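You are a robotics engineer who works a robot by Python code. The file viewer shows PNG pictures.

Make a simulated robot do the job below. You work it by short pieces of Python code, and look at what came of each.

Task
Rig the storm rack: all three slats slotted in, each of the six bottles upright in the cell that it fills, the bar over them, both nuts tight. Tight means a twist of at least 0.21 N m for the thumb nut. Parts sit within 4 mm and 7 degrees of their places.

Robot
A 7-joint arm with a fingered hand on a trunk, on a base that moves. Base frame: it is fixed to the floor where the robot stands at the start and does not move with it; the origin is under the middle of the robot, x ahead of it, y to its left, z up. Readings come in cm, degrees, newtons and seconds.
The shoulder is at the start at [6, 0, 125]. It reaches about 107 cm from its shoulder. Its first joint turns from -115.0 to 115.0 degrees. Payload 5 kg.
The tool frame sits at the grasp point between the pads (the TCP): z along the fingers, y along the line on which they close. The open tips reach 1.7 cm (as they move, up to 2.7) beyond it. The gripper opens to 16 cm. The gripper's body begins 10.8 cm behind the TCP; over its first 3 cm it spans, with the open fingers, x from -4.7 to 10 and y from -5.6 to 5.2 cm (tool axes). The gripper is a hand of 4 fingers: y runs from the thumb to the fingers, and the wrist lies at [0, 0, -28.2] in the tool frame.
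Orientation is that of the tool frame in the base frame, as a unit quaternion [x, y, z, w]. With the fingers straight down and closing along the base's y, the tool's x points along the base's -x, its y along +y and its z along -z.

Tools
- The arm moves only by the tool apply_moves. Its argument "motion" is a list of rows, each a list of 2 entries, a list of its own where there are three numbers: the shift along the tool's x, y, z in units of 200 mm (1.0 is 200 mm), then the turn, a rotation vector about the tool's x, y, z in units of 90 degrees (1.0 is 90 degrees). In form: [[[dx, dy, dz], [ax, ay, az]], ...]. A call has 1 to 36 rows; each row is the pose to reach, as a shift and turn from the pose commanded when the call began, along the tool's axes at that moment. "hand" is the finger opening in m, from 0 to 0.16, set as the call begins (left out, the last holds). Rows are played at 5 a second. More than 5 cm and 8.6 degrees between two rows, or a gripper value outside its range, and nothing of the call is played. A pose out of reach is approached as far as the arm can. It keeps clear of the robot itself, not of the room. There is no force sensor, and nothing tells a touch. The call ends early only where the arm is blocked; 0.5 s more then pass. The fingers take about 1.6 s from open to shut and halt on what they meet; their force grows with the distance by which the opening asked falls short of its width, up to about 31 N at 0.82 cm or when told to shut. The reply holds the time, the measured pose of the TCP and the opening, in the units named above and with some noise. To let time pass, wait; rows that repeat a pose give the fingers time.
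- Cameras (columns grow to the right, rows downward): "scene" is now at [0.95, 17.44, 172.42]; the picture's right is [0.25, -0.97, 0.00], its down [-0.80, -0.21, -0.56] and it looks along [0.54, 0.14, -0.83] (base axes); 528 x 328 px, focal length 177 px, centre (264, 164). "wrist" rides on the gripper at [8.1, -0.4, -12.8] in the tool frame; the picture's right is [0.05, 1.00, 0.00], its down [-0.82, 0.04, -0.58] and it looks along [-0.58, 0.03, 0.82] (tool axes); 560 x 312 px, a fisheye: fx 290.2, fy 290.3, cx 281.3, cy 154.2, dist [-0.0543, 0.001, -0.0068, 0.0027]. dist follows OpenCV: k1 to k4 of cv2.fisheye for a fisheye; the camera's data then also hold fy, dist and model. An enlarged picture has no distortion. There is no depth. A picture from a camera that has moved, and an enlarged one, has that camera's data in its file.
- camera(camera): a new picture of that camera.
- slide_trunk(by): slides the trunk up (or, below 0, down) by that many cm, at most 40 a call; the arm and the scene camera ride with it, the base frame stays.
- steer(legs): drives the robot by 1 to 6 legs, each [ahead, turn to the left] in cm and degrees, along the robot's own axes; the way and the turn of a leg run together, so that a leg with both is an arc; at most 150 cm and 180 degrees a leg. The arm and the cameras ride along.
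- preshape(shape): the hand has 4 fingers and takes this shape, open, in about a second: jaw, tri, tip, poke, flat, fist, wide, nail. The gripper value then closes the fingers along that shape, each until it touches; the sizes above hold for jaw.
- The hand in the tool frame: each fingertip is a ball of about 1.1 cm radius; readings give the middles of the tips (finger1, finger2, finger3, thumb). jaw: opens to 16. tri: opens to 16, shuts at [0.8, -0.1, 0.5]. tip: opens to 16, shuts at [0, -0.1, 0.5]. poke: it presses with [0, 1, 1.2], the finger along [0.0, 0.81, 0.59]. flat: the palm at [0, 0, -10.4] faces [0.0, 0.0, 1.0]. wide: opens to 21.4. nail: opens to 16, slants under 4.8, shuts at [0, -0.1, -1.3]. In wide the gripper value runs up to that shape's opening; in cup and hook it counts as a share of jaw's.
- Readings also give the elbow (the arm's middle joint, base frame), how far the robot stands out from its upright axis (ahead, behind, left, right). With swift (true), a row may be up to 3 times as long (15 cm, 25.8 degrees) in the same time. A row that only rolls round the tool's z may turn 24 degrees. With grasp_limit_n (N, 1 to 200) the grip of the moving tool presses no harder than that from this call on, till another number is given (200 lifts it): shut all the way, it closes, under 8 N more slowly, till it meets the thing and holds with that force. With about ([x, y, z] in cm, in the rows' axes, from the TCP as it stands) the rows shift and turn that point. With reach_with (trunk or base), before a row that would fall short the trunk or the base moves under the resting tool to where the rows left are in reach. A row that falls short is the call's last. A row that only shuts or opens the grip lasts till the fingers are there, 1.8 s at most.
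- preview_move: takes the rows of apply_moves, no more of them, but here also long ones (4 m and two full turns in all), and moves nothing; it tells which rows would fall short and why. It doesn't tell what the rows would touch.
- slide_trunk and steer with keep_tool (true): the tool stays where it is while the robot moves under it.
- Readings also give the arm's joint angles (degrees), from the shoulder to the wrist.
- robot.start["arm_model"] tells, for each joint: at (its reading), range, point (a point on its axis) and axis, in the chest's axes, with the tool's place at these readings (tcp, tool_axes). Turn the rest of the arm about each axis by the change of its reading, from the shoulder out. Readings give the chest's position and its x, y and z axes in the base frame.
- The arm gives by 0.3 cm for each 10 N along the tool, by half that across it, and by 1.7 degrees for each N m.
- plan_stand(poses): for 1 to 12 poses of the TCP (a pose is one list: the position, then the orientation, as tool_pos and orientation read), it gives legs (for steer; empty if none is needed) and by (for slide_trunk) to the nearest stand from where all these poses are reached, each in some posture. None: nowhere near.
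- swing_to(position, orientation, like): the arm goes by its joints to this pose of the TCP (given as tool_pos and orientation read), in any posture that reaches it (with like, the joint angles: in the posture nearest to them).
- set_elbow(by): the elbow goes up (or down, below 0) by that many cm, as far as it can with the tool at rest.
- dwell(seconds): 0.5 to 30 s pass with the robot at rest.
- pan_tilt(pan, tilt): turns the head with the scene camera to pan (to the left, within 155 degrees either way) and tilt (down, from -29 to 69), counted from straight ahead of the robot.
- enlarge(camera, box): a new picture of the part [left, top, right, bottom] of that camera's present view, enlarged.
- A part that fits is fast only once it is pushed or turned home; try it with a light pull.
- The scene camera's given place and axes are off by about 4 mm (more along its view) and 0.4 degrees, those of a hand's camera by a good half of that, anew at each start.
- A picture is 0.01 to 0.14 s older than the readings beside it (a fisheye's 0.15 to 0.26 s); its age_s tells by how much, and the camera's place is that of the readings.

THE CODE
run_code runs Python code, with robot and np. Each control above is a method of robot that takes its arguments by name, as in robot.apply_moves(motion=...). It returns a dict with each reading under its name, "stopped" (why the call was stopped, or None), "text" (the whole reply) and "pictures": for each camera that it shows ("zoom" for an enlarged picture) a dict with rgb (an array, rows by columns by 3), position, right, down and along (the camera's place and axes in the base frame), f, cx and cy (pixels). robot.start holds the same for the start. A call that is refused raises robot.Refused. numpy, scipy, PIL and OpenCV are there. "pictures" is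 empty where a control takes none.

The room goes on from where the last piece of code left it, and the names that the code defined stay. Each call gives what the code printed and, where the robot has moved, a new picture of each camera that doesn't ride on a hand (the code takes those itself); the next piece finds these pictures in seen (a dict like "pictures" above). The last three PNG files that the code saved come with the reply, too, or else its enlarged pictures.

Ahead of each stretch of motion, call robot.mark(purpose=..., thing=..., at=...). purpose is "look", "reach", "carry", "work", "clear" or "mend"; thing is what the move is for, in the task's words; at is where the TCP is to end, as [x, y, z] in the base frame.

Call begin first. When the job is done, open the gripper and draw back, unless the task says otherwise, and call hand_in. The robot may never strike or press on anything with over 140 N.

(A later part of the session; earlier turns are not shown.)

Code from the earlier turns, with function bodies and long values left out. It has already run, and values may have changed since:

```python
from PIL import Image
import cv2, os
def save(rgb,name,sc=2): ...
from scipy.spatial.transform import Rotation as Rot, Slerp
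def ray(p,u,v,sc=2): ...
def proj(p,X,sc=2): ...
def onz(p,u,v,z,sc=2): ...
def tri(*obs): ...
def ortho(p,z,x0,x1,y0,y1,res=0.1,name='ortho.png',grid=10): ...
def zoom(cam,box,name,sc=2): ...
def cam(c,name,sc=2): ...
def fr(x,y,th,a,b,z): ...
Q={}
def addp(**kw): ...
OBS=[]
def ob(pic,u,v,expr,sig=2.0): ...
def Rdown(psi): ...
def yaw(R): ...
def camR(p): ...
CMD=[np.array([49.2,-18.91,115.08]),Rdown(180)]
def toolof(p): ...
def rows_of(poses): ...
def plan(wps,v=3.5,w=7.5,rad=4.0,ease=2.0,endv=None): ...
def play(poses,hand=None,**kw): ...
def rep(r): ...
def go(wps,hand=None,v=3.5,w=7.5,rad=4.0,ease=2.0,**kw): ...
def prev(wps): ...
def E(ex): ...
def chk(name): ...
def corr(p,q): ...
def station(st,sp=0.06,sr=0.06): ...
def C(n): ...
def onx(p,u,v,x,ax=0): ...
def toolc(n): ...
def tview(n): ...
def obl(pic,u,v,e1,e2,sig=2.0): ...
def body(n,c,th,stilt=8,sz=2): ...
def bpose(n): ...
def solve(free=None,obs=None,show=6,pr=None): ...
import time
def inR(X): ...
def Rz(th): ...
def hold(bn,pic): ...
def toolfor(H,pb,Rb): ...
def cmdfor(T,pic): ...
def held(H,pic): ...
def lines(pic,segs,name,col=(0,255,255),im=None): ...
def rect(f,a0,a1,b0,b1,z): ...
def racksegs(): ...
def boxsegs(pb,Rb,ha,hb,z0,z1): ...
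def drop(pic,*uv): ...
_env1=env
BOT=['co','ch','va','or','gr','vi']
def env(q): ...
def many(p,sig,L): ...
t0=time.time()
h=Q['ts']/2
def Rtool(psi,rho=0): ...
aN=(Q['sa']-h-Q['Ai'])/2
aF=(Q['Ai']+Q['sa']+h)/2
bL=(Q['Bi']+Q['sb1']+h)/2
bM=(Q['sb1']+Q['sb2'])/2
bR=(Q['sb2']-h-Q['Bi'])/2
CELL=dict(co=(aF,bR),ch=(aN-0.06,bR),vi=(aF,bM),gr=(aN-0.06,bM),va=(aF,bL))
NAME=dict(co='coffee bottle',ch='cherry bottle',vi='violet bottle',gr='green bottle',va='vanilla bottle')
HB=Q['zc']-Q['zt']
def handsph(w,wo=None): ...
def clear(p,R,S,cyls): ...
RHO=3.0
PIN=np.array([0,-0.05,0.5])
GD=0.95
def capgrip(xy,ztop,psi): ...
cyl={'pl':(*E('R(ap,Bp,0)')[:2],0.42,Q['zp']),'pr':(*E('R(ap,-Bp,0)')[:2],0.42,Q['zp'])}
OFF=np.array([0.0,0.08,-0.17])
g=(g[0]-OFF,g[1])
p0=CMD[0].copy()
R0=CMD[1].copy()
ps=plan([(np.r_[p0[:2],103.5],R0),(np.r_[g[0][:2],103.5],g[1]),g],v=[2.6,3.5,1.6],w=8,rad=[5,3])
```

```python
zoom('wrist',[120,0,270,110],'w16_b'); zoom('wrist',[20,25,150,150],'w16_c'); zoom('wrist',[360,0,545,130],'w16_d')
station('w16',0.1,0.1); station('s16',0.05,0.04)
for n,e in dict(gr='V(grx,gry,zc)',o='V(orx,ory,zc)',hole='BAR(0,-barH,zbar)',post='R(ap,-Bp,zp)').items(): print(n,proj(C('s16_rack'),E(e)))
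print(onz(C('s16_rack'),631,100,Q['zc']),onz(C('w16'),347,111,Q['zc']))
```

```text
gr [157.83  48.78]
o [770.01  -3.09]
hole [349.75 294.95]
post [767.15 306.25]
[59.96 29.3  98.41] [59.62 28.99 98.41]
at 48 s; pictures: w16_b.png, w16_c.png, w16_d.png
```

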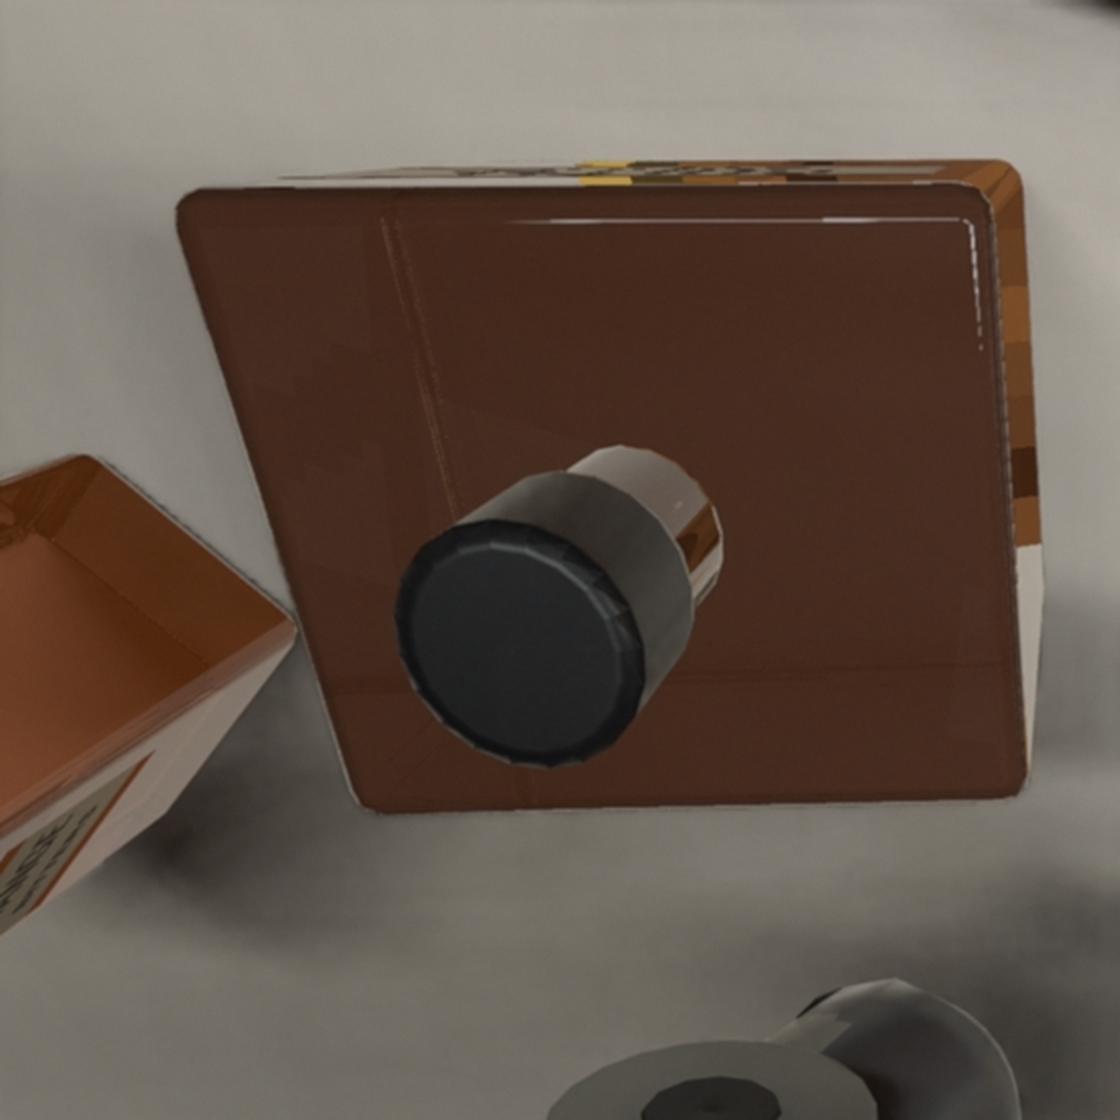

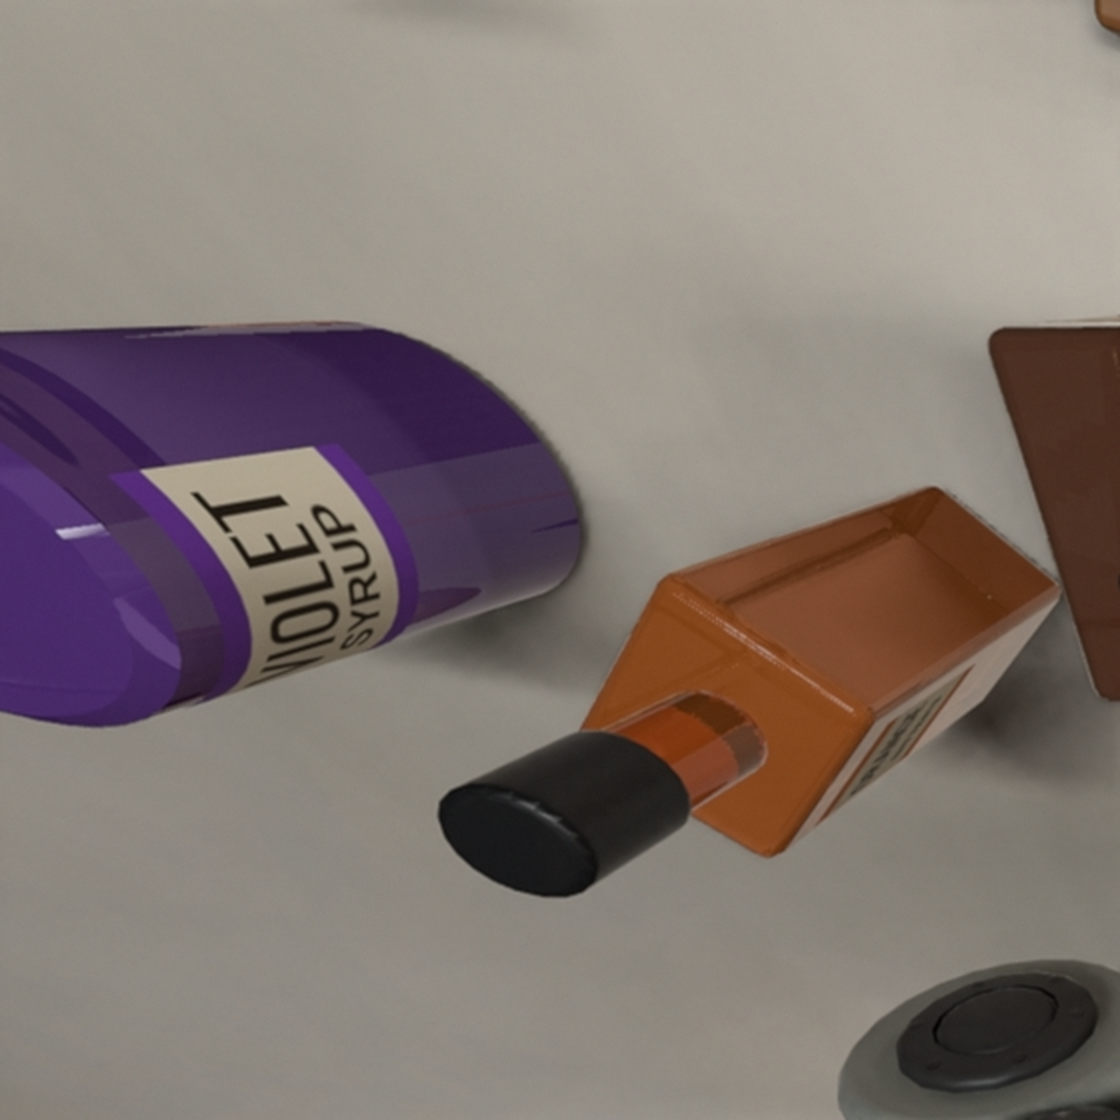

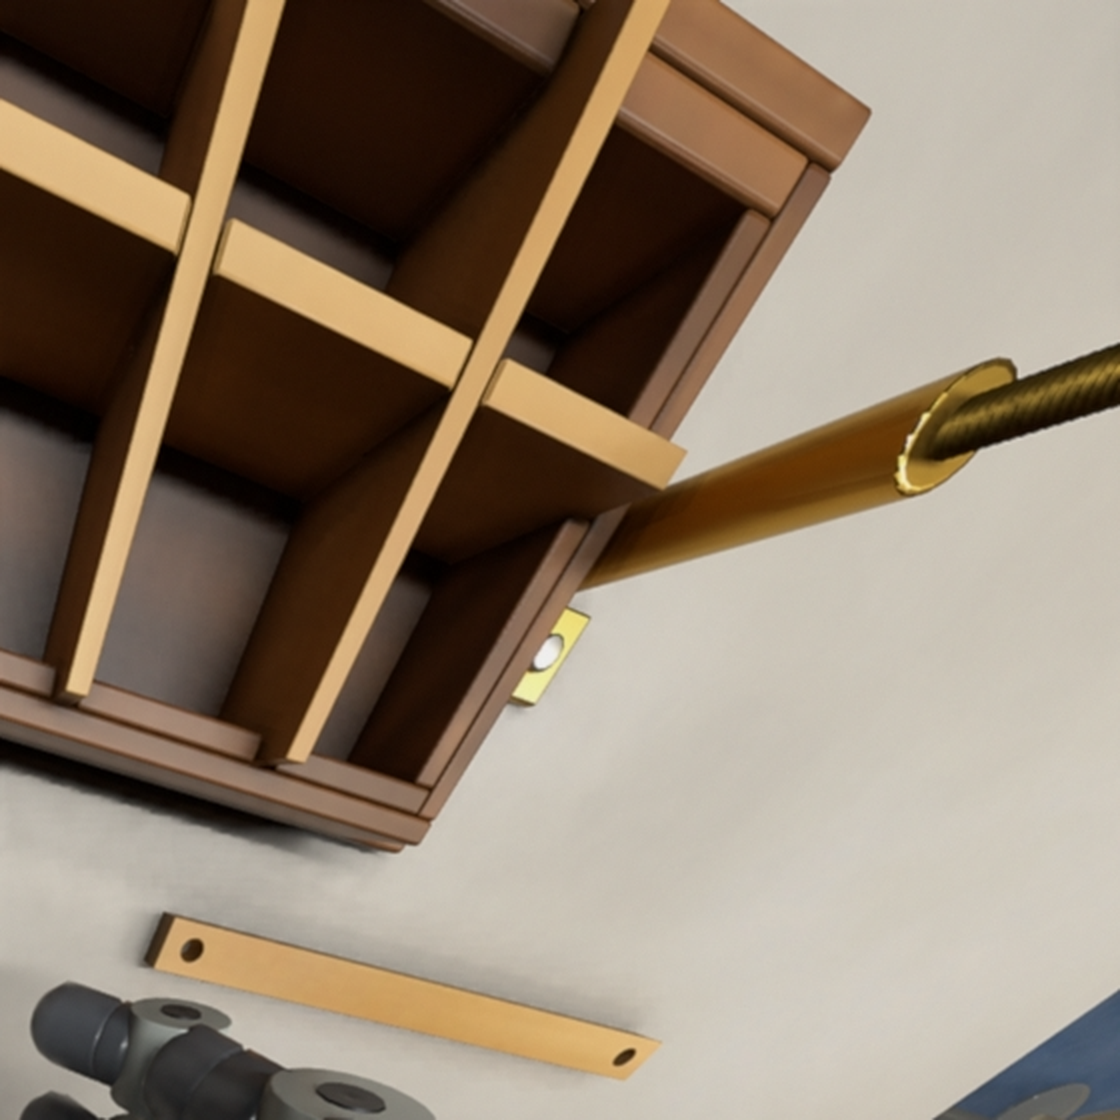

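```python
def bot(bn,n,pic,sig,L):
    """L: (u,v,a,b,level) with level c(ap top), s(houlder), f(oot)"""
    for u,v,a,b,l in L:
        z={'c':'0','s':'zh-zc','f':'zt-zc'}[l]
        ob(pic,u,v,'%s(%g*%sA,%g*%sB,%s)'%(bn,a,n,b,n,z) if l!='c' else '%s(0,0,0)'%bn,sig)
def fit(sts,bodies,extra=[],show=3):
    free=[k for k in Q if k.split('_')[0] in sts and '_' in k]+[b+s for b in bodies for s in('x','y','z','th','pi','ro')]+extra
    solve(free=free,obs=[o for o in OBS if o[0].split('_')[0] in sts],pr=free,show=show)
body('C2',[59.8,29.1,Q['zc']],41.6,stilt=0.05,sz=0.03)
bot('C2','co','w16_b',5,[(170,190,-1,-1,'s'),(992,186,-1,1,'s'),(1029,797,1,1,'s'),(364,815,1,-1,'s'),(1022,159,-1,1,'f'),(517,651,0,0,'c')])
bot('C2','co','s16_rack',2.2,[(631,99,0,0,'c'),(549,138,1,1,'s'),(663,95,1,-1,'s'),(710,162,-1,-1,'s'),(700,255,-1,-1,'f')])
many('w16_c',5,[(934,485,'OR_(-1,-1,zt)'),(1063,588,'OR_(-1,1,zt)'),(668,575,'OR_(-1,-1,zh)'),(878,713,'OR_(-1,1,zh)'),(777,860,'OR_(1,1,zh)'),(514,845,'V(orx,ory,zc)')])
many('w16_d',2,[(192,949,'BAR(0,-barH,zbar)'),(624,1057,'BAR(0,barH,zbar)'),(663,1042,'BAR(-barW,barL,zbar)'),(626,1079,'BAR(barW,barL,zbar)'),(178,916,'BAR(-barW,-barL,zbar)'),(155,970,'BAR(barW,-barL,zbar)')])
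many('w16_d',4,[(422,844,'R(A0,B1,zw)'),(433,788,'R(Ai,Bi+lt,zw)'),(548,652,'R(0,Bs,zsc)')])
many('s16_rack',2,[(157,47,'V(grx,gry,zc)'),(349,295,'BAR(0,-barH,zbar)'),(767,305,'R(ap,-Bp,zp)'),(262,409,'R(ap,Bp,zp)'),(235,517,'R(0,Bs,zsc)'),(793,401,'R(0,-Bs,zsc)')])
fit(['w16','s16'],['C2'],['orx','ory','orth'])
print(toolc('w16')[0]-CMD[0])
```

```text
w16_dx=0.16±0.05, w16_ex=0.14±0.10, w16_dy=0.19±0.06, w16_ey=0.01±0.09, w16_dz=-0.03±0.05, w16_ez=0.04±0.08, s16_dx=0.00±0.04, s16_ex=-0.00±0.03, s16_dy=-0.00±0.04, s16_ey=0.01±0.03, s16_dz=-0.01±0.05, s16_ez=-0.01±0.04, C2x=59.79±0.05, C2y=29.24±0.05, C2z=98.43±0.03, C2th=41.14±0.30, C2pi=0.01±0.05, C2ro=0.01±0.05, orx=68.46±0.08, ory=23.90±0.07, orth=-5.90±1.02
rms 0.7756221085648703
s16_rack (631, 99) C2(0,0,0) [0.22 3.03]
w16_b (364, 815) C2(1*coA,-1*coB,zh-zc) [-2.45 -5.81]
w16_b (517, 651) C2(0,0,0) [ 5.37 -2.48]
[ 0.1   0.09 -0.25]
at 48 s; pictures: none, as the robot has not moved
```

```python
OFF=np.array([0.04,0.08,-0.2])
g=capgrip([Q['C2x'],Q['C2y']],Q['zc'],218); g=(g[0]-OFF,g[1])
robot.mark(purpose='mend',thing='coffee bottle',at=g[0].round(1).tolist())
p0=CMD[0].copy(); R0=CMD[1].copy()
ps=plan([(np.r_[p0[:2],102.6],R0),(np.r_[g[0][:2],102.6],g[1]),g],v=[2,2.5,1.5],w=8,rad=[3,2.2])
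print(len(ps)); r=play(ps)
def capcheck(n,xy,ztop):
    cam('wrist',n); station(n,0.1,0.1); zoom('wrist',[225,60,345,180],n+'_a'); station(n)
    t=tview(n+'_a'); im=np.array(Image.open(n+'_a.png')); R=CMD[1]
    c=PIN+R.T@[0,0,GD]; e1,e2=R.T@[1,0,0],R.T@[0,1,0]
    pts=proj(t,[c+0.88*(np.cos(a)*e1+np.sin(a)*e2) for a in np.linspace(0,6.3,60)]); cv2.polylines(im,[pts.round().astype(np.int32)],False,(255,0,0),1); Image.fromarray(im).save(n+'_a.png'); print('wanted cap centre',proj(t,c))
capcheck('w17',None,None)
```

```text
9
t 50.6 stopped None tcp [59.74, 29.2, 97.79] cmd [59.74 29.18 98.16] yaw 218.0 rot err [-0.15  0.    0.04] width 3.3
  tips [[3.02, 2.75, 0.62], [0.02, 2.74, 0.55], [-3.06, 2.69, 0.68], [-0.03, -2.91, 0.41]] q [-20.4, 45.1, 9.5, 88.6, -19.6, 55.1, -112.1] chest [0.07, 0.13, 125.37]
wanted cap centre [547.14 782.64]
at 51 s; pictures: scene, w17.png, w17_a.png
```

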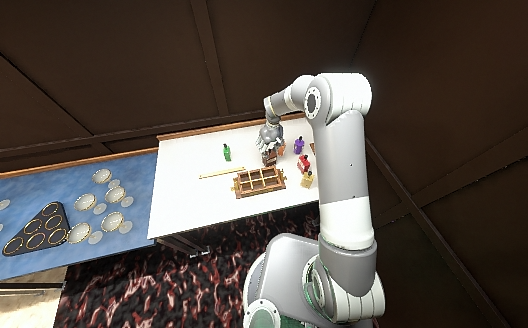

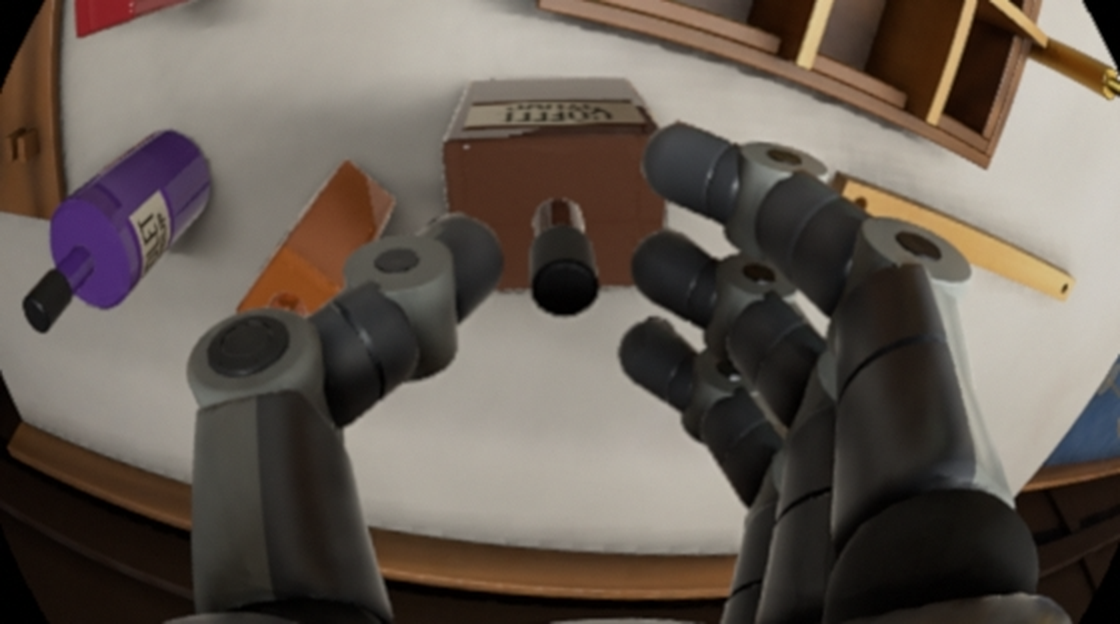

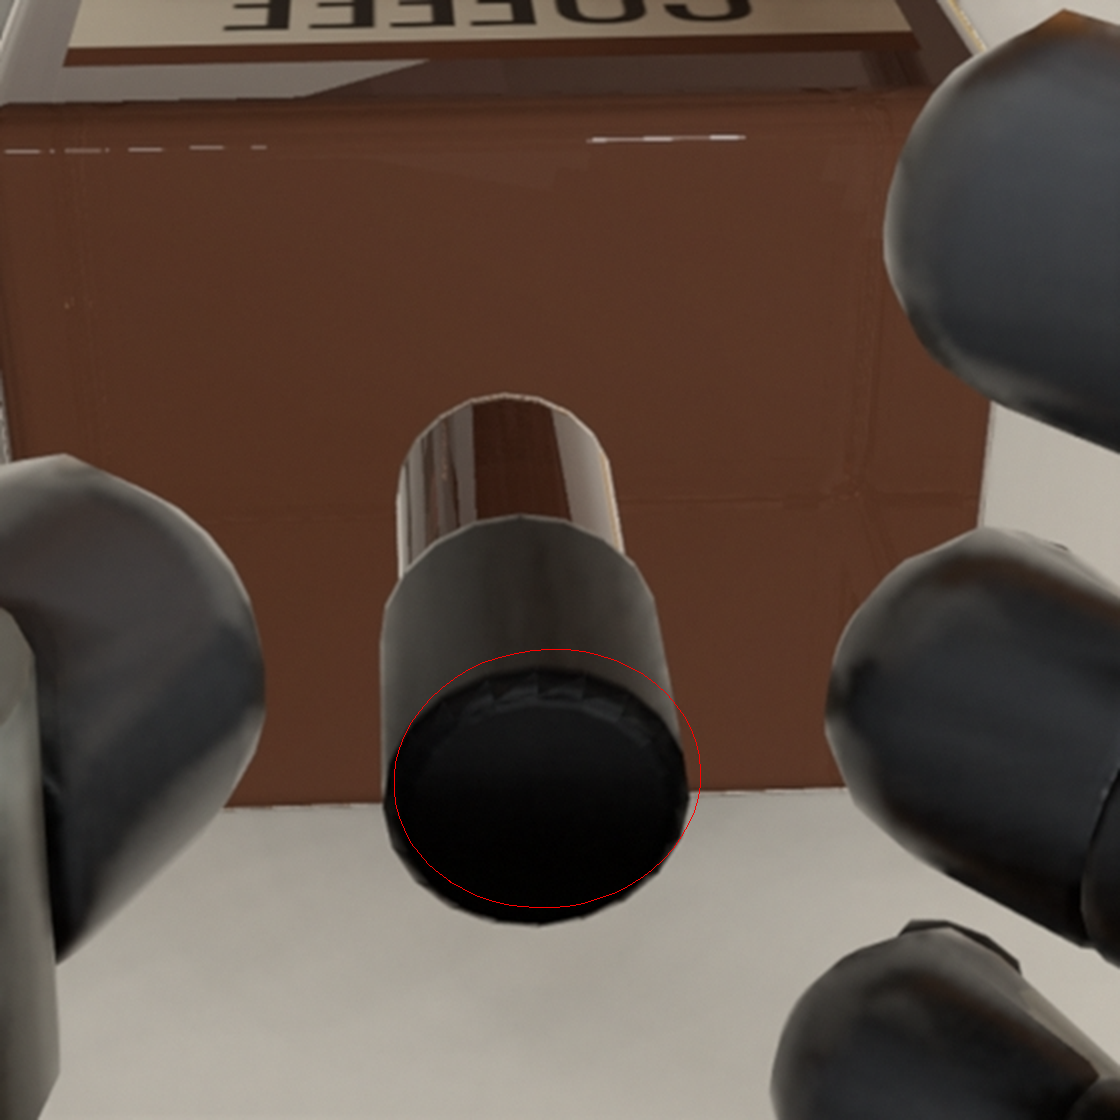

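```python
def carry(n,th0,dth,zfly,zstop=93.6,via=None):
    """close on the cap, carry to above the cell; th0: heading now, dth: turn"""
    r=play([(CMD[0],CMD[1])],hand=0.8,grasp_limit_n=24)
    if not 0.9<r['width']<2.1: print('grip?'); return None
    p0=CMD[0].copy(); R0=CMD[1].copy(); psi=yaw(R0)+dth
    g=capgrip(E('R(%f,%f,0)'%CELL[n]),zstop+HB,psi); g=(g[0]-OFF,Rz(dth)@R0)
    robot.mark(purpose='carry',thing=NAME[n],at=(g[0]-[0,0,zstop-Q['zb']]).round(1).tolist())
    zf=zfly+HB-0.3
    wps=[(np.r_[p0[:2],zf],R0)]+([(np.r_[via[:2],zf],Rz(dth/2)@R0)] if via is not None else [])+[(np.r_[g[0][:2],zf],g[1]),g]
    k=len(wps); ps=plan(wps,v=[2.8]+[3.2]*(k-2)+[1.8],w=7.5,rad=[4]+[8]*(k-3)+[1.8],ease=2.5); print(len(ps))
    return play(ps)
r=carry('co',41.14,Q['rth']-41.14,95.5)
cam('wrist','w18'); chk('w18'); zoom('wrist',[170,0,390,200],'w18_a'); zoom('scene',[222,135,298,202],'s18_rack')
```

```text
t 51.7 stopped None tcp [59.71, 29.2, 97.77] cmd [59.74 29.18 98.16] yaw 218.0 rot err [-0.26 -0.03  0.04] width 1.43
  tips [[2.96, 0.78, 0.13], [-0.07, 2.08, 0.61], [-3.04, 0.68, 0.12], [-0.03, -1.46, 0.23]] q [-20.3, 45.1, 9.6, 88.7, -19.5, 55.1, -112.2] chest [0.07, 0.12, 125.36]
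10
t 54.2 stopped None tcp [49.64, 27.02, 105.9] cmd [ 49.36  27.11 105.76] yaw 204.7 rot err [ 0.01 -0.3  -0.03] width 0.92
  tips [[2.98, 1.34, 0.52], [-0.07, 1.63, 0.57], [-3.03, 1.18, 0.62], [0.05, -1.6, 0.45]] q [-23.6, 25.5, 7.9, 109.1, -14.6, 52.5, -97.4] chest [0.15, 0.08, 125.44]
tool from cam [ 49.61  26.98 106.02] minus cmd [ 0.25 -0.13  0.25] rot [ 0.09 -0.33 -0.21]
at 54 s; pictures: scene, w18.png, w18_a.png, s18_rack.png
```

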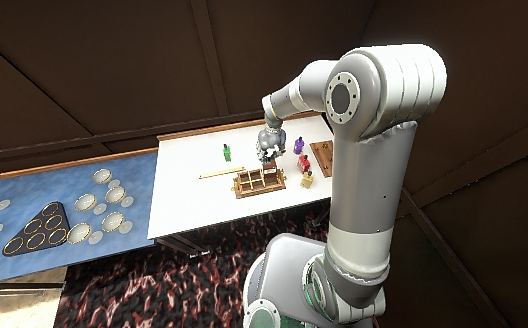

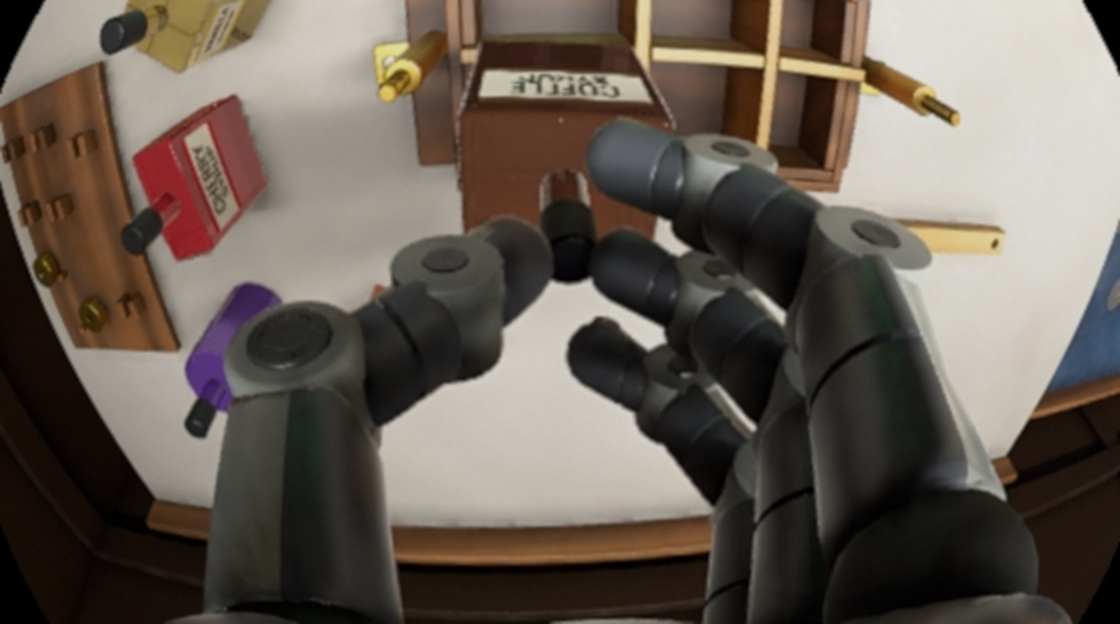

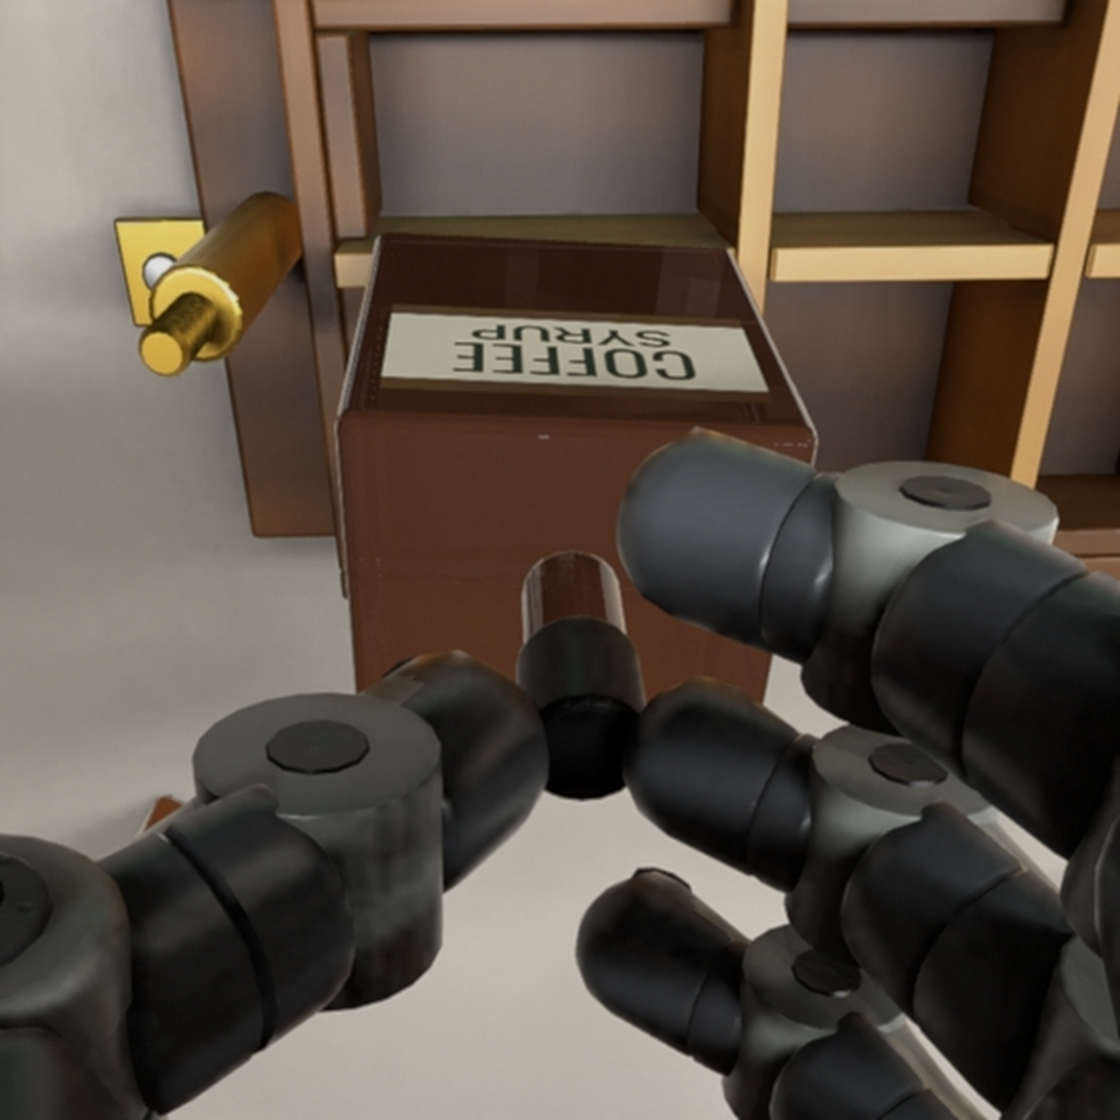

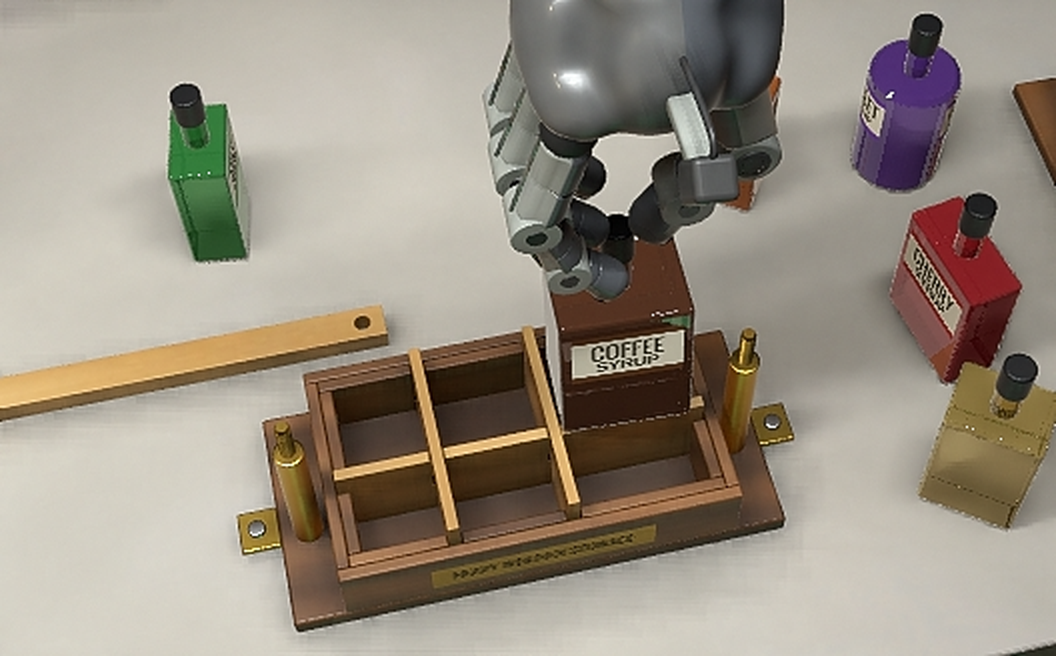

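```python
station('w18',0.1,0.1); station('s18',0.05,0.04)
body('C3',E('R(2,-5.7,105.5)'),Q['rth'])
bot('C3','co','w18_a',4,[(377,233,-1,-1,'f'),(730,248,-1,1,'f'),(335,418,-1,-1,'s'),(820,432,-1,1,'s'),(583,750,0,0,'c')])
obl('w18_a',357,690,'C3(-coA,-coB,zh-zc)','C3(coA,-coB,zh-zc)',3); obl('w18_a',767,695,'C3(-coA,coB,zh-zc)','C3(coA,coB,zh-zc)',3)
bot('C3','co','s18_rack',2.2,[(563,430,-1,1,'f'),(692,411,-1,-1,'f'),(694,313,-1,-1,'s'),(618,226,0,0,'c')])
many('w18_a',3,[(161,352,'R(ap,-Bp,zp)'),(197,314,'R(ap,-Bp,zs)'),(253,536,'R(A0,-B0,zb)'),(316,30,'R(-Ai,-Bi-lt,zw)'),(731,25,'R(-Ai,sb2-sw/2,zw)'),(1062,22,'R(-Ai,sb1-sw/2,zw)'),(335,252,'LQ(LL,-ts/2,0)'),(338,288,'LQ(LL,ts/2,0)')])
many('s18_rack',2,[(186,94,'V(grx,gry,zc)'),(362,322,'BAR(0,-barH,zbar)'),(748,332,'R(ap,-Bp,zp)'),(281,427,'R(ap,Bp,zp)'),(256,528,'R(0,Bs,zsc)'),(772,422,'R(0,-Bs,zsc)')])
fit(['w18','s18'],['C3'])
print(toolc('w18')[0]-CMD[0], hold('C3','w18'))
def feet(bn,n): 
    for a in(-1,1):
        for b in(-1,1): print(a,b,inR(E('%s(%g*%sA,%g*%sB,zt-zc)'%(bn,a,n,b,n))))
    print('cap',inR(E(bn+'(0,0,0)')),'cell',CELL[n])
feet('C3','co')
zoom('wrist',[240,75,330,165],'w18_b'); zoom('scene',[252,152,288,192],'s18_b')
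```

```text
w18_dx=0.04±0.05, w18_ex=0.05±0.10, w18_dy=0.11±0.05, w18_ey=-0.07±0.10, w18_dz=-0.07±0.07, w18_ez=-0.01±0.09, s18_dx=0.01±0.04, s18_ex=-0.01±0.03, s18_dy=-0.00±0.04, s18_ey=-0.01±0.03, s18_dz=0.00±0.05, s18_ez=0.00±0.04, C3x=49.68±0.07, C3y=27.26±0.05, C3z=105.09±0.12, C3th=24.91±0.47, C3pi=6.75±0.38, C3ro=-0.23±0.37
rms 1.157140765519523
w18_a (335, 252) LQ(LL,-ts/2,0) [-3.74 10.01]
w18_a (338, 288) LQ(LL,ts/2,0) [-3.1   6.64]
s18_rack (694, 313) C3(-1*coA,-1*coB,zh-zc) [ 1.09 -3.66]
[ 0.3  -0.01  0.19] (array([-0.08,  0.09,  0.88]), array([[-0.99,  0.  , -0.12],
       [-0.01,  1.  ,  0.05],
       [ 0.12,  0.06, -0.99]]))
-1 -1 [-1.83 -8.97 93.08]
-1 1 [-1.48 -2.24 93.05]
1 -1 [ 3.34 -9.24 92.47]
1 1 [ 3.68 -2.51 92.44]
cap [  2.38  -5.76 105.09] cell (np.float64(2.1051539254123752), np.float64(-5.712496171969114))
at 54 s; pictures: w18_b.png, s18_b.png
```

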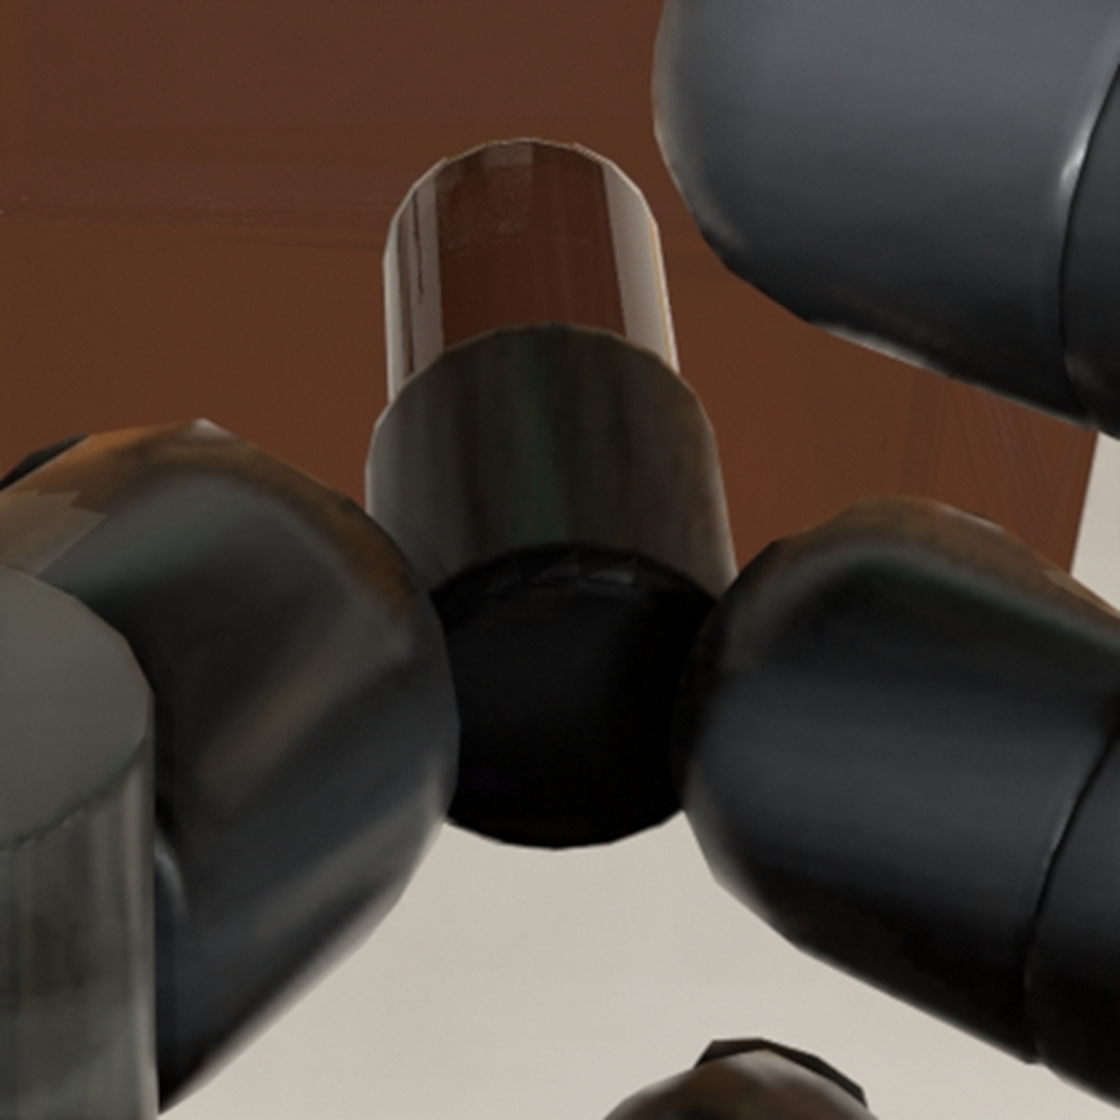

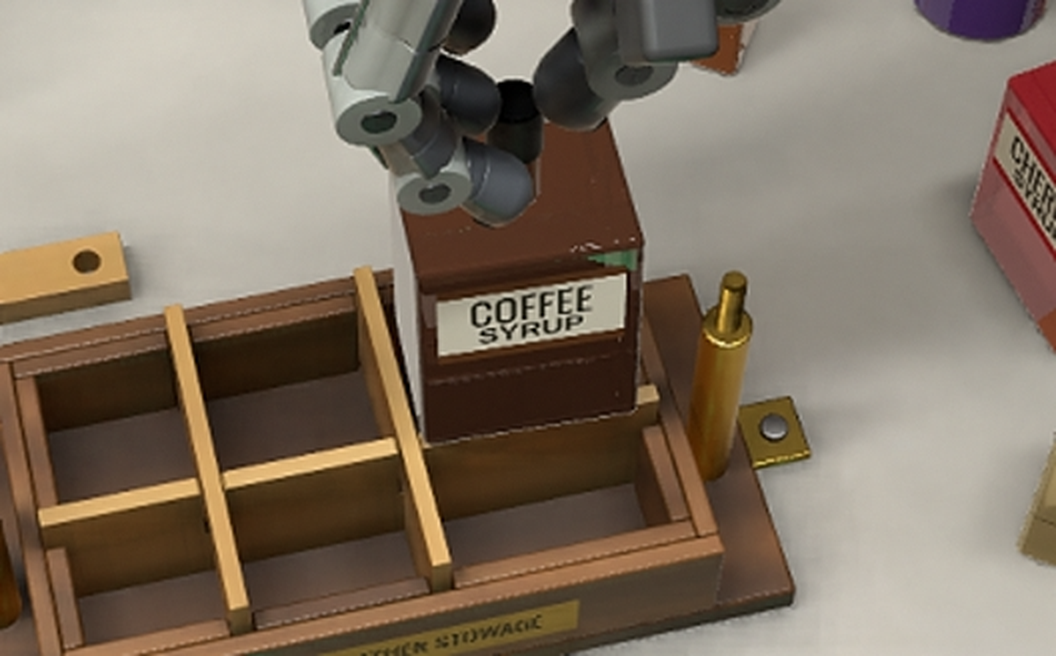

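```python
def spin(deg,n,about=np.array([0,0,0.7]),dz=0):
    p0,R0=CMD[0].copy(),CMD[1].copy(); c=p0+R0@about; out=[]
    for k in range(1,n+1):
        f=k/n; f=f*f*(3-2*f) if n>2 else f
        R=Rz(deg*f)@R0; out.append((c-R@about+[0,0,dz*f],R))
    return out
robot.mark(purpose='mend',thing='coffee bottle',at=CMD[0].round(1).tolist())
r=play(spin(20,5))
cam('wrist','w19'); chk('w19'); zoom('wrist',[170,0,390,200],'w19_a'); zoom('scene',[252,152,288,192],'s19_b')
```

```text
t 55.7 stopped None tcp [49.58, 27.17, 105.92] cmd [ 49.37  27.12 105.76] yaw 224.6 rot err [ 0.   -0.25  0.14] width 0.8
  tips [[2.98, 1.34, 0.52], [0.04, 1.58, 0.7], [-3.03, 1.26, 0.62], [0.05, -1.6, 0.45]] q [-20.0, 26.5, 12.5, 108.0, -18.0, 54.4, -115.2] chest [0.15, 0.08, 125.42]
tool from cam [ 49.61  27.2  105.96] minus cmd [0.24 0.08 0.19] rot [ 0.08 -0.23  0.18]
at 56 s; pictures: scene, w19.png, w19_a.png, s19_b.png
```

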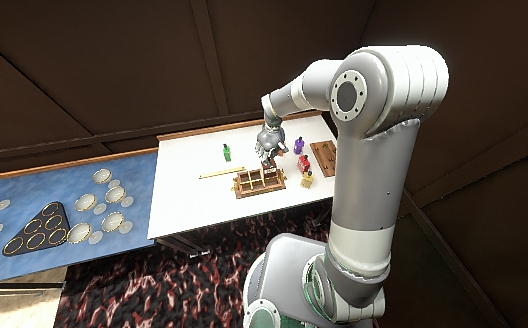

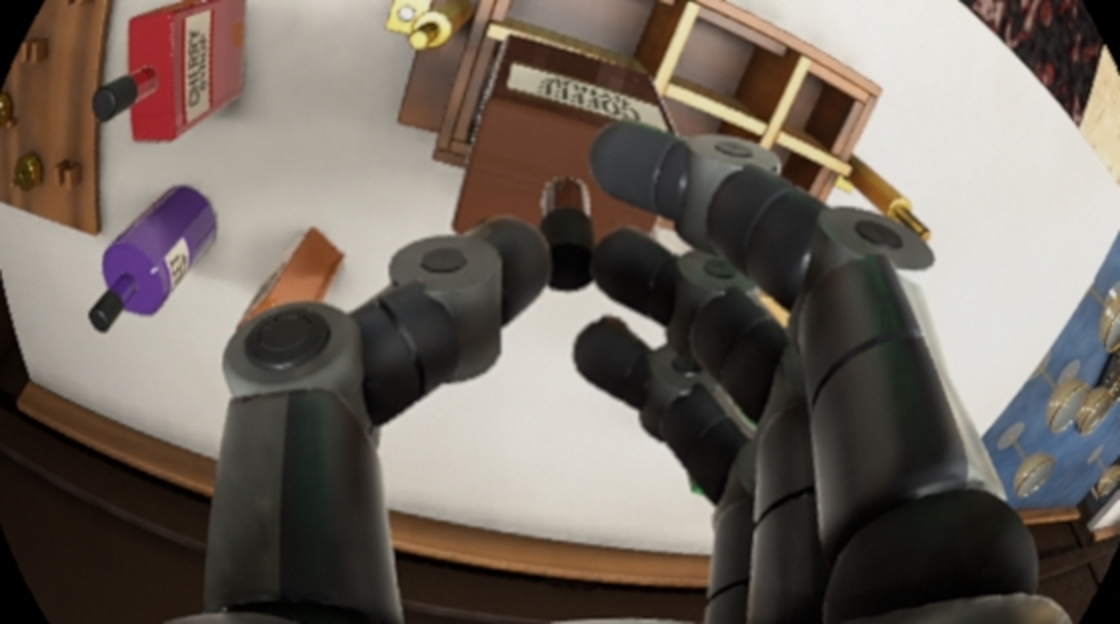

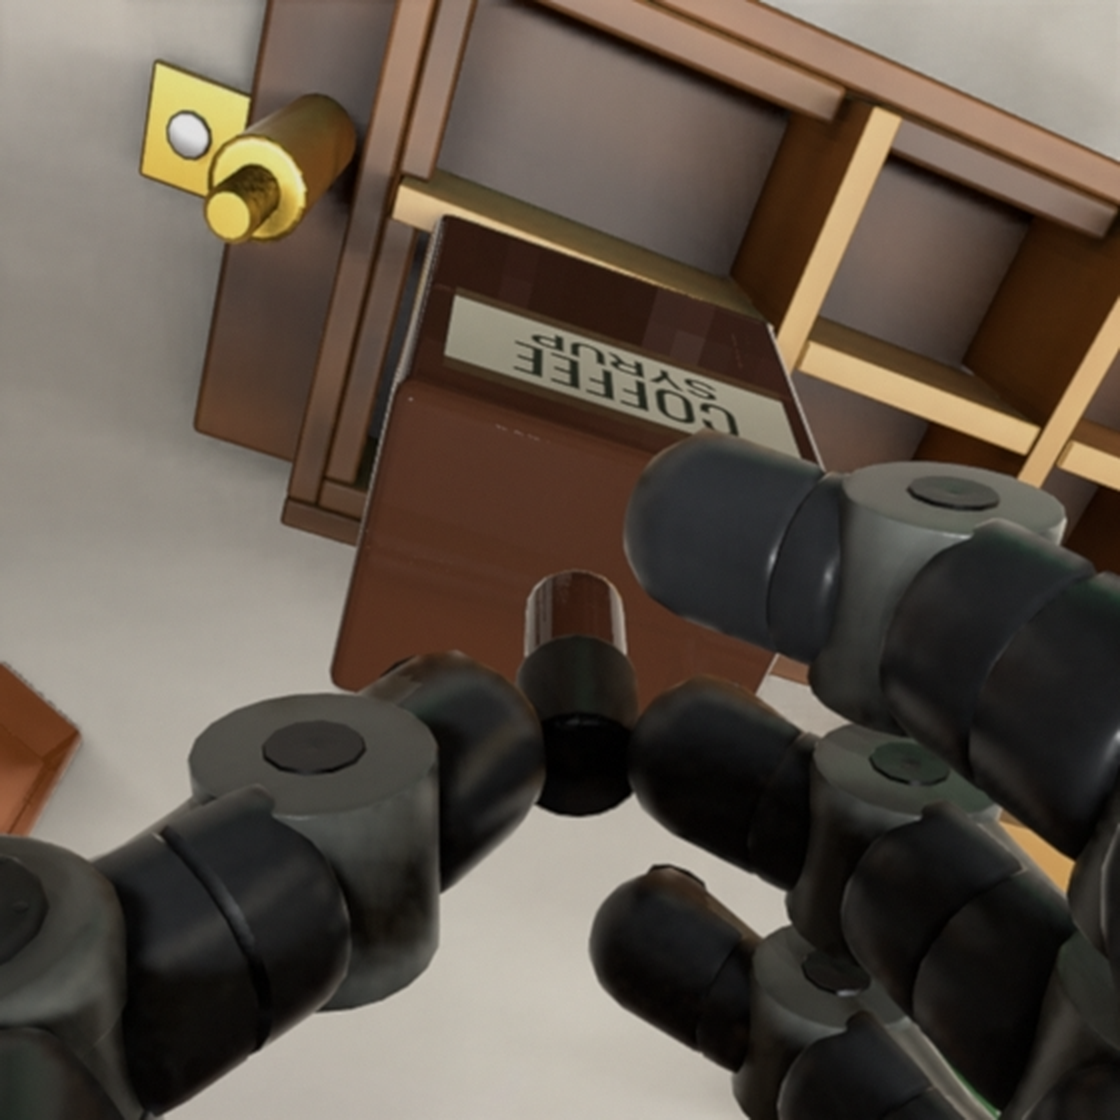

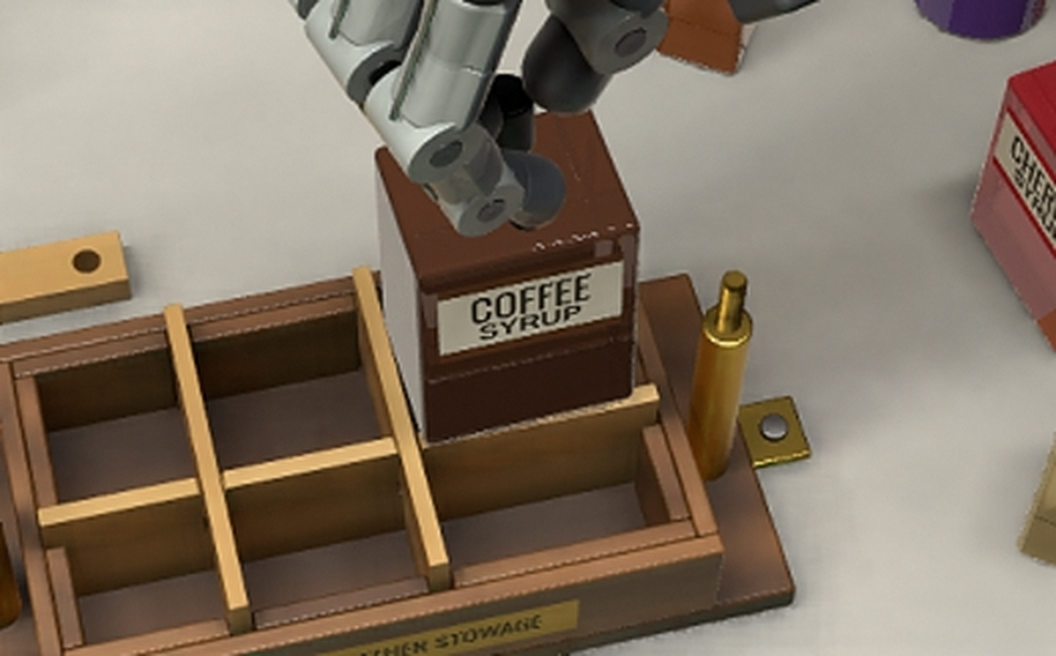

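```python
station('w19',0.1,0.1); station('s19',0.05,0.04)
body('C4',E('R(2.4,-5.7,105.2)'),Q['rth'])
bot('C4','co','w19_a',4,[(443,213,-1,-1,'f'),(771,324,-1,1,'f'),(400,379,-1,-1,'s'),(325,685,1,-1,'s'),(583,768,0,0,'c')])
obl('w19_a',765,675,'C4(-coA,coB,zh-zc)','C4(coA,coB,zh-zc)',3)
bot('C4','co','s19_b',3.5,[(425,443,-1,1,'f'),(634,393,-1,-1,'f'),(640,228,-1,-1,'s'),(373,150,1,1,'s'),(589,108,1,-1,'s')])
many('s19_b',3,[(735,279,'R(ap,-Bp,zp)'),(773,427,'R(0,-Bs,zsc)'),(87,262,'BAR(0,-barH,zbar)')])
many('w19_a',3,[(228,216,'R(ap,-Bp,zp)'),(258,189,'R(ap,-Bp,zs)'),(193,429,'R(A0,-B0,zb)'),(281,524,'R(A0,-B1,zw)'),(188,134,'R(0,-Bs,zsc)'),(834,123,'R(-Ai,sb2-sw/2,zw)'),(1108,238,'R(-Ai,sb1-sw/2,zw)'),(317,504,'R(Ai+lt,-Bi-lt,zw)')])
fit(['w19','s19'],['C4'])
print(toolc('w19')[0]-CMD[0], hold('C4','w19')); feet('C4','co')
print(inR(onz(C('w19_a'),404,181,92.68)),inR(onz(C('w19_a'),392,218,92.68)))
```

```text
w19_dx=-0.01±0.05, w19_ex=0.06±0.09, w19_dy=0.06±0.05, w19_ey=-0.06±0.09, w19_dz=-0.17±0.08, w19_ez=-0.01±0.09, s19_dx=0.01±0.05, s19_ex=0.00±0.03, s19_dy=0.00±0.04, s19_ey=-0.01±0.03, s19_dz=0.01±0.05, s19_ez=-0.00±0.04, C4x=49.79±0.07, C4y=27.57±0.06, C4z=104.92±0.12, C4th=29.41±0.54, C4pi=6.48±0.41, C4ro=0.03±0.39
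rms 0.7931175851087342
w19_a (228, 216) R(ap,-Bp,zp) [ 1.33 -4.14]
s19_b (589, 108) C4(1*coA,-1*coB,zh-zc) [-0.47 -4.96]
w19_a (1108, 238) R(-Ai,sb1-sw/2,zw) [-3.8   1.45]
[0.25 0.15 0.03] (array([-0.33,  0.05,  0.88]), array([[-0.96, -0.26, -0.11],
       [-0.26,  0.96,  0.02],
       [ 0.1 ,  0.05, -0.99]]))
-1 -1 [-1.26 -9.01 92.88]
-1 1 [-1.45 -2.27 92.89]
1 -1 [ 3.91 -8.87 92.29]
1 1 [ 3.72 -2.13 92.3 ]
cap [  2.63  -5.54 104.92] cell (np.float64(2.1051539254123752), np.float64(-5.712496171969114))
[-1.51 -9.78 92.68] [-0.84 -9.84 92.68]
at 56 s; pictures: none, as the robot has not moved
```

```python
r=play(spin(45,9,about=np.array([-0.3,0.03,0.7]),dz=-0.12))
cam('wrist','w20'); chk('w20'); zoom('wrist',[170,0,390,200],'w20_a'); zoom('scene',[252,152,288,192],'s20_b')
```

```text
t 57.8 stopped None tcp [49.64, 27.09, 105.61] cmd [ 49.6   27.08 105.64] yaw 269.5 rot err [ 0.16 -0.08  0.19] width 0.85
  tips [[3.07, 1.34, 0.62], [-0.06, 1.44, 0.56], [-3.03, 1.44, 0.59], [0.02, -1.72, 0.43]] q [-13.2, 29.3, 22.0, 106.0, -27.2, 57.9, -154.3] chest [0.14, 0.09, 125.42]
tool from cam [ 49.82  27.18 105.51] minus cmd [ 0.22  0.11 -0.13] rot [ 0.08 -0.13  0.08]
at 58 s; pictures: scene, w20.png, w20_a.png, s20_b.png
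```

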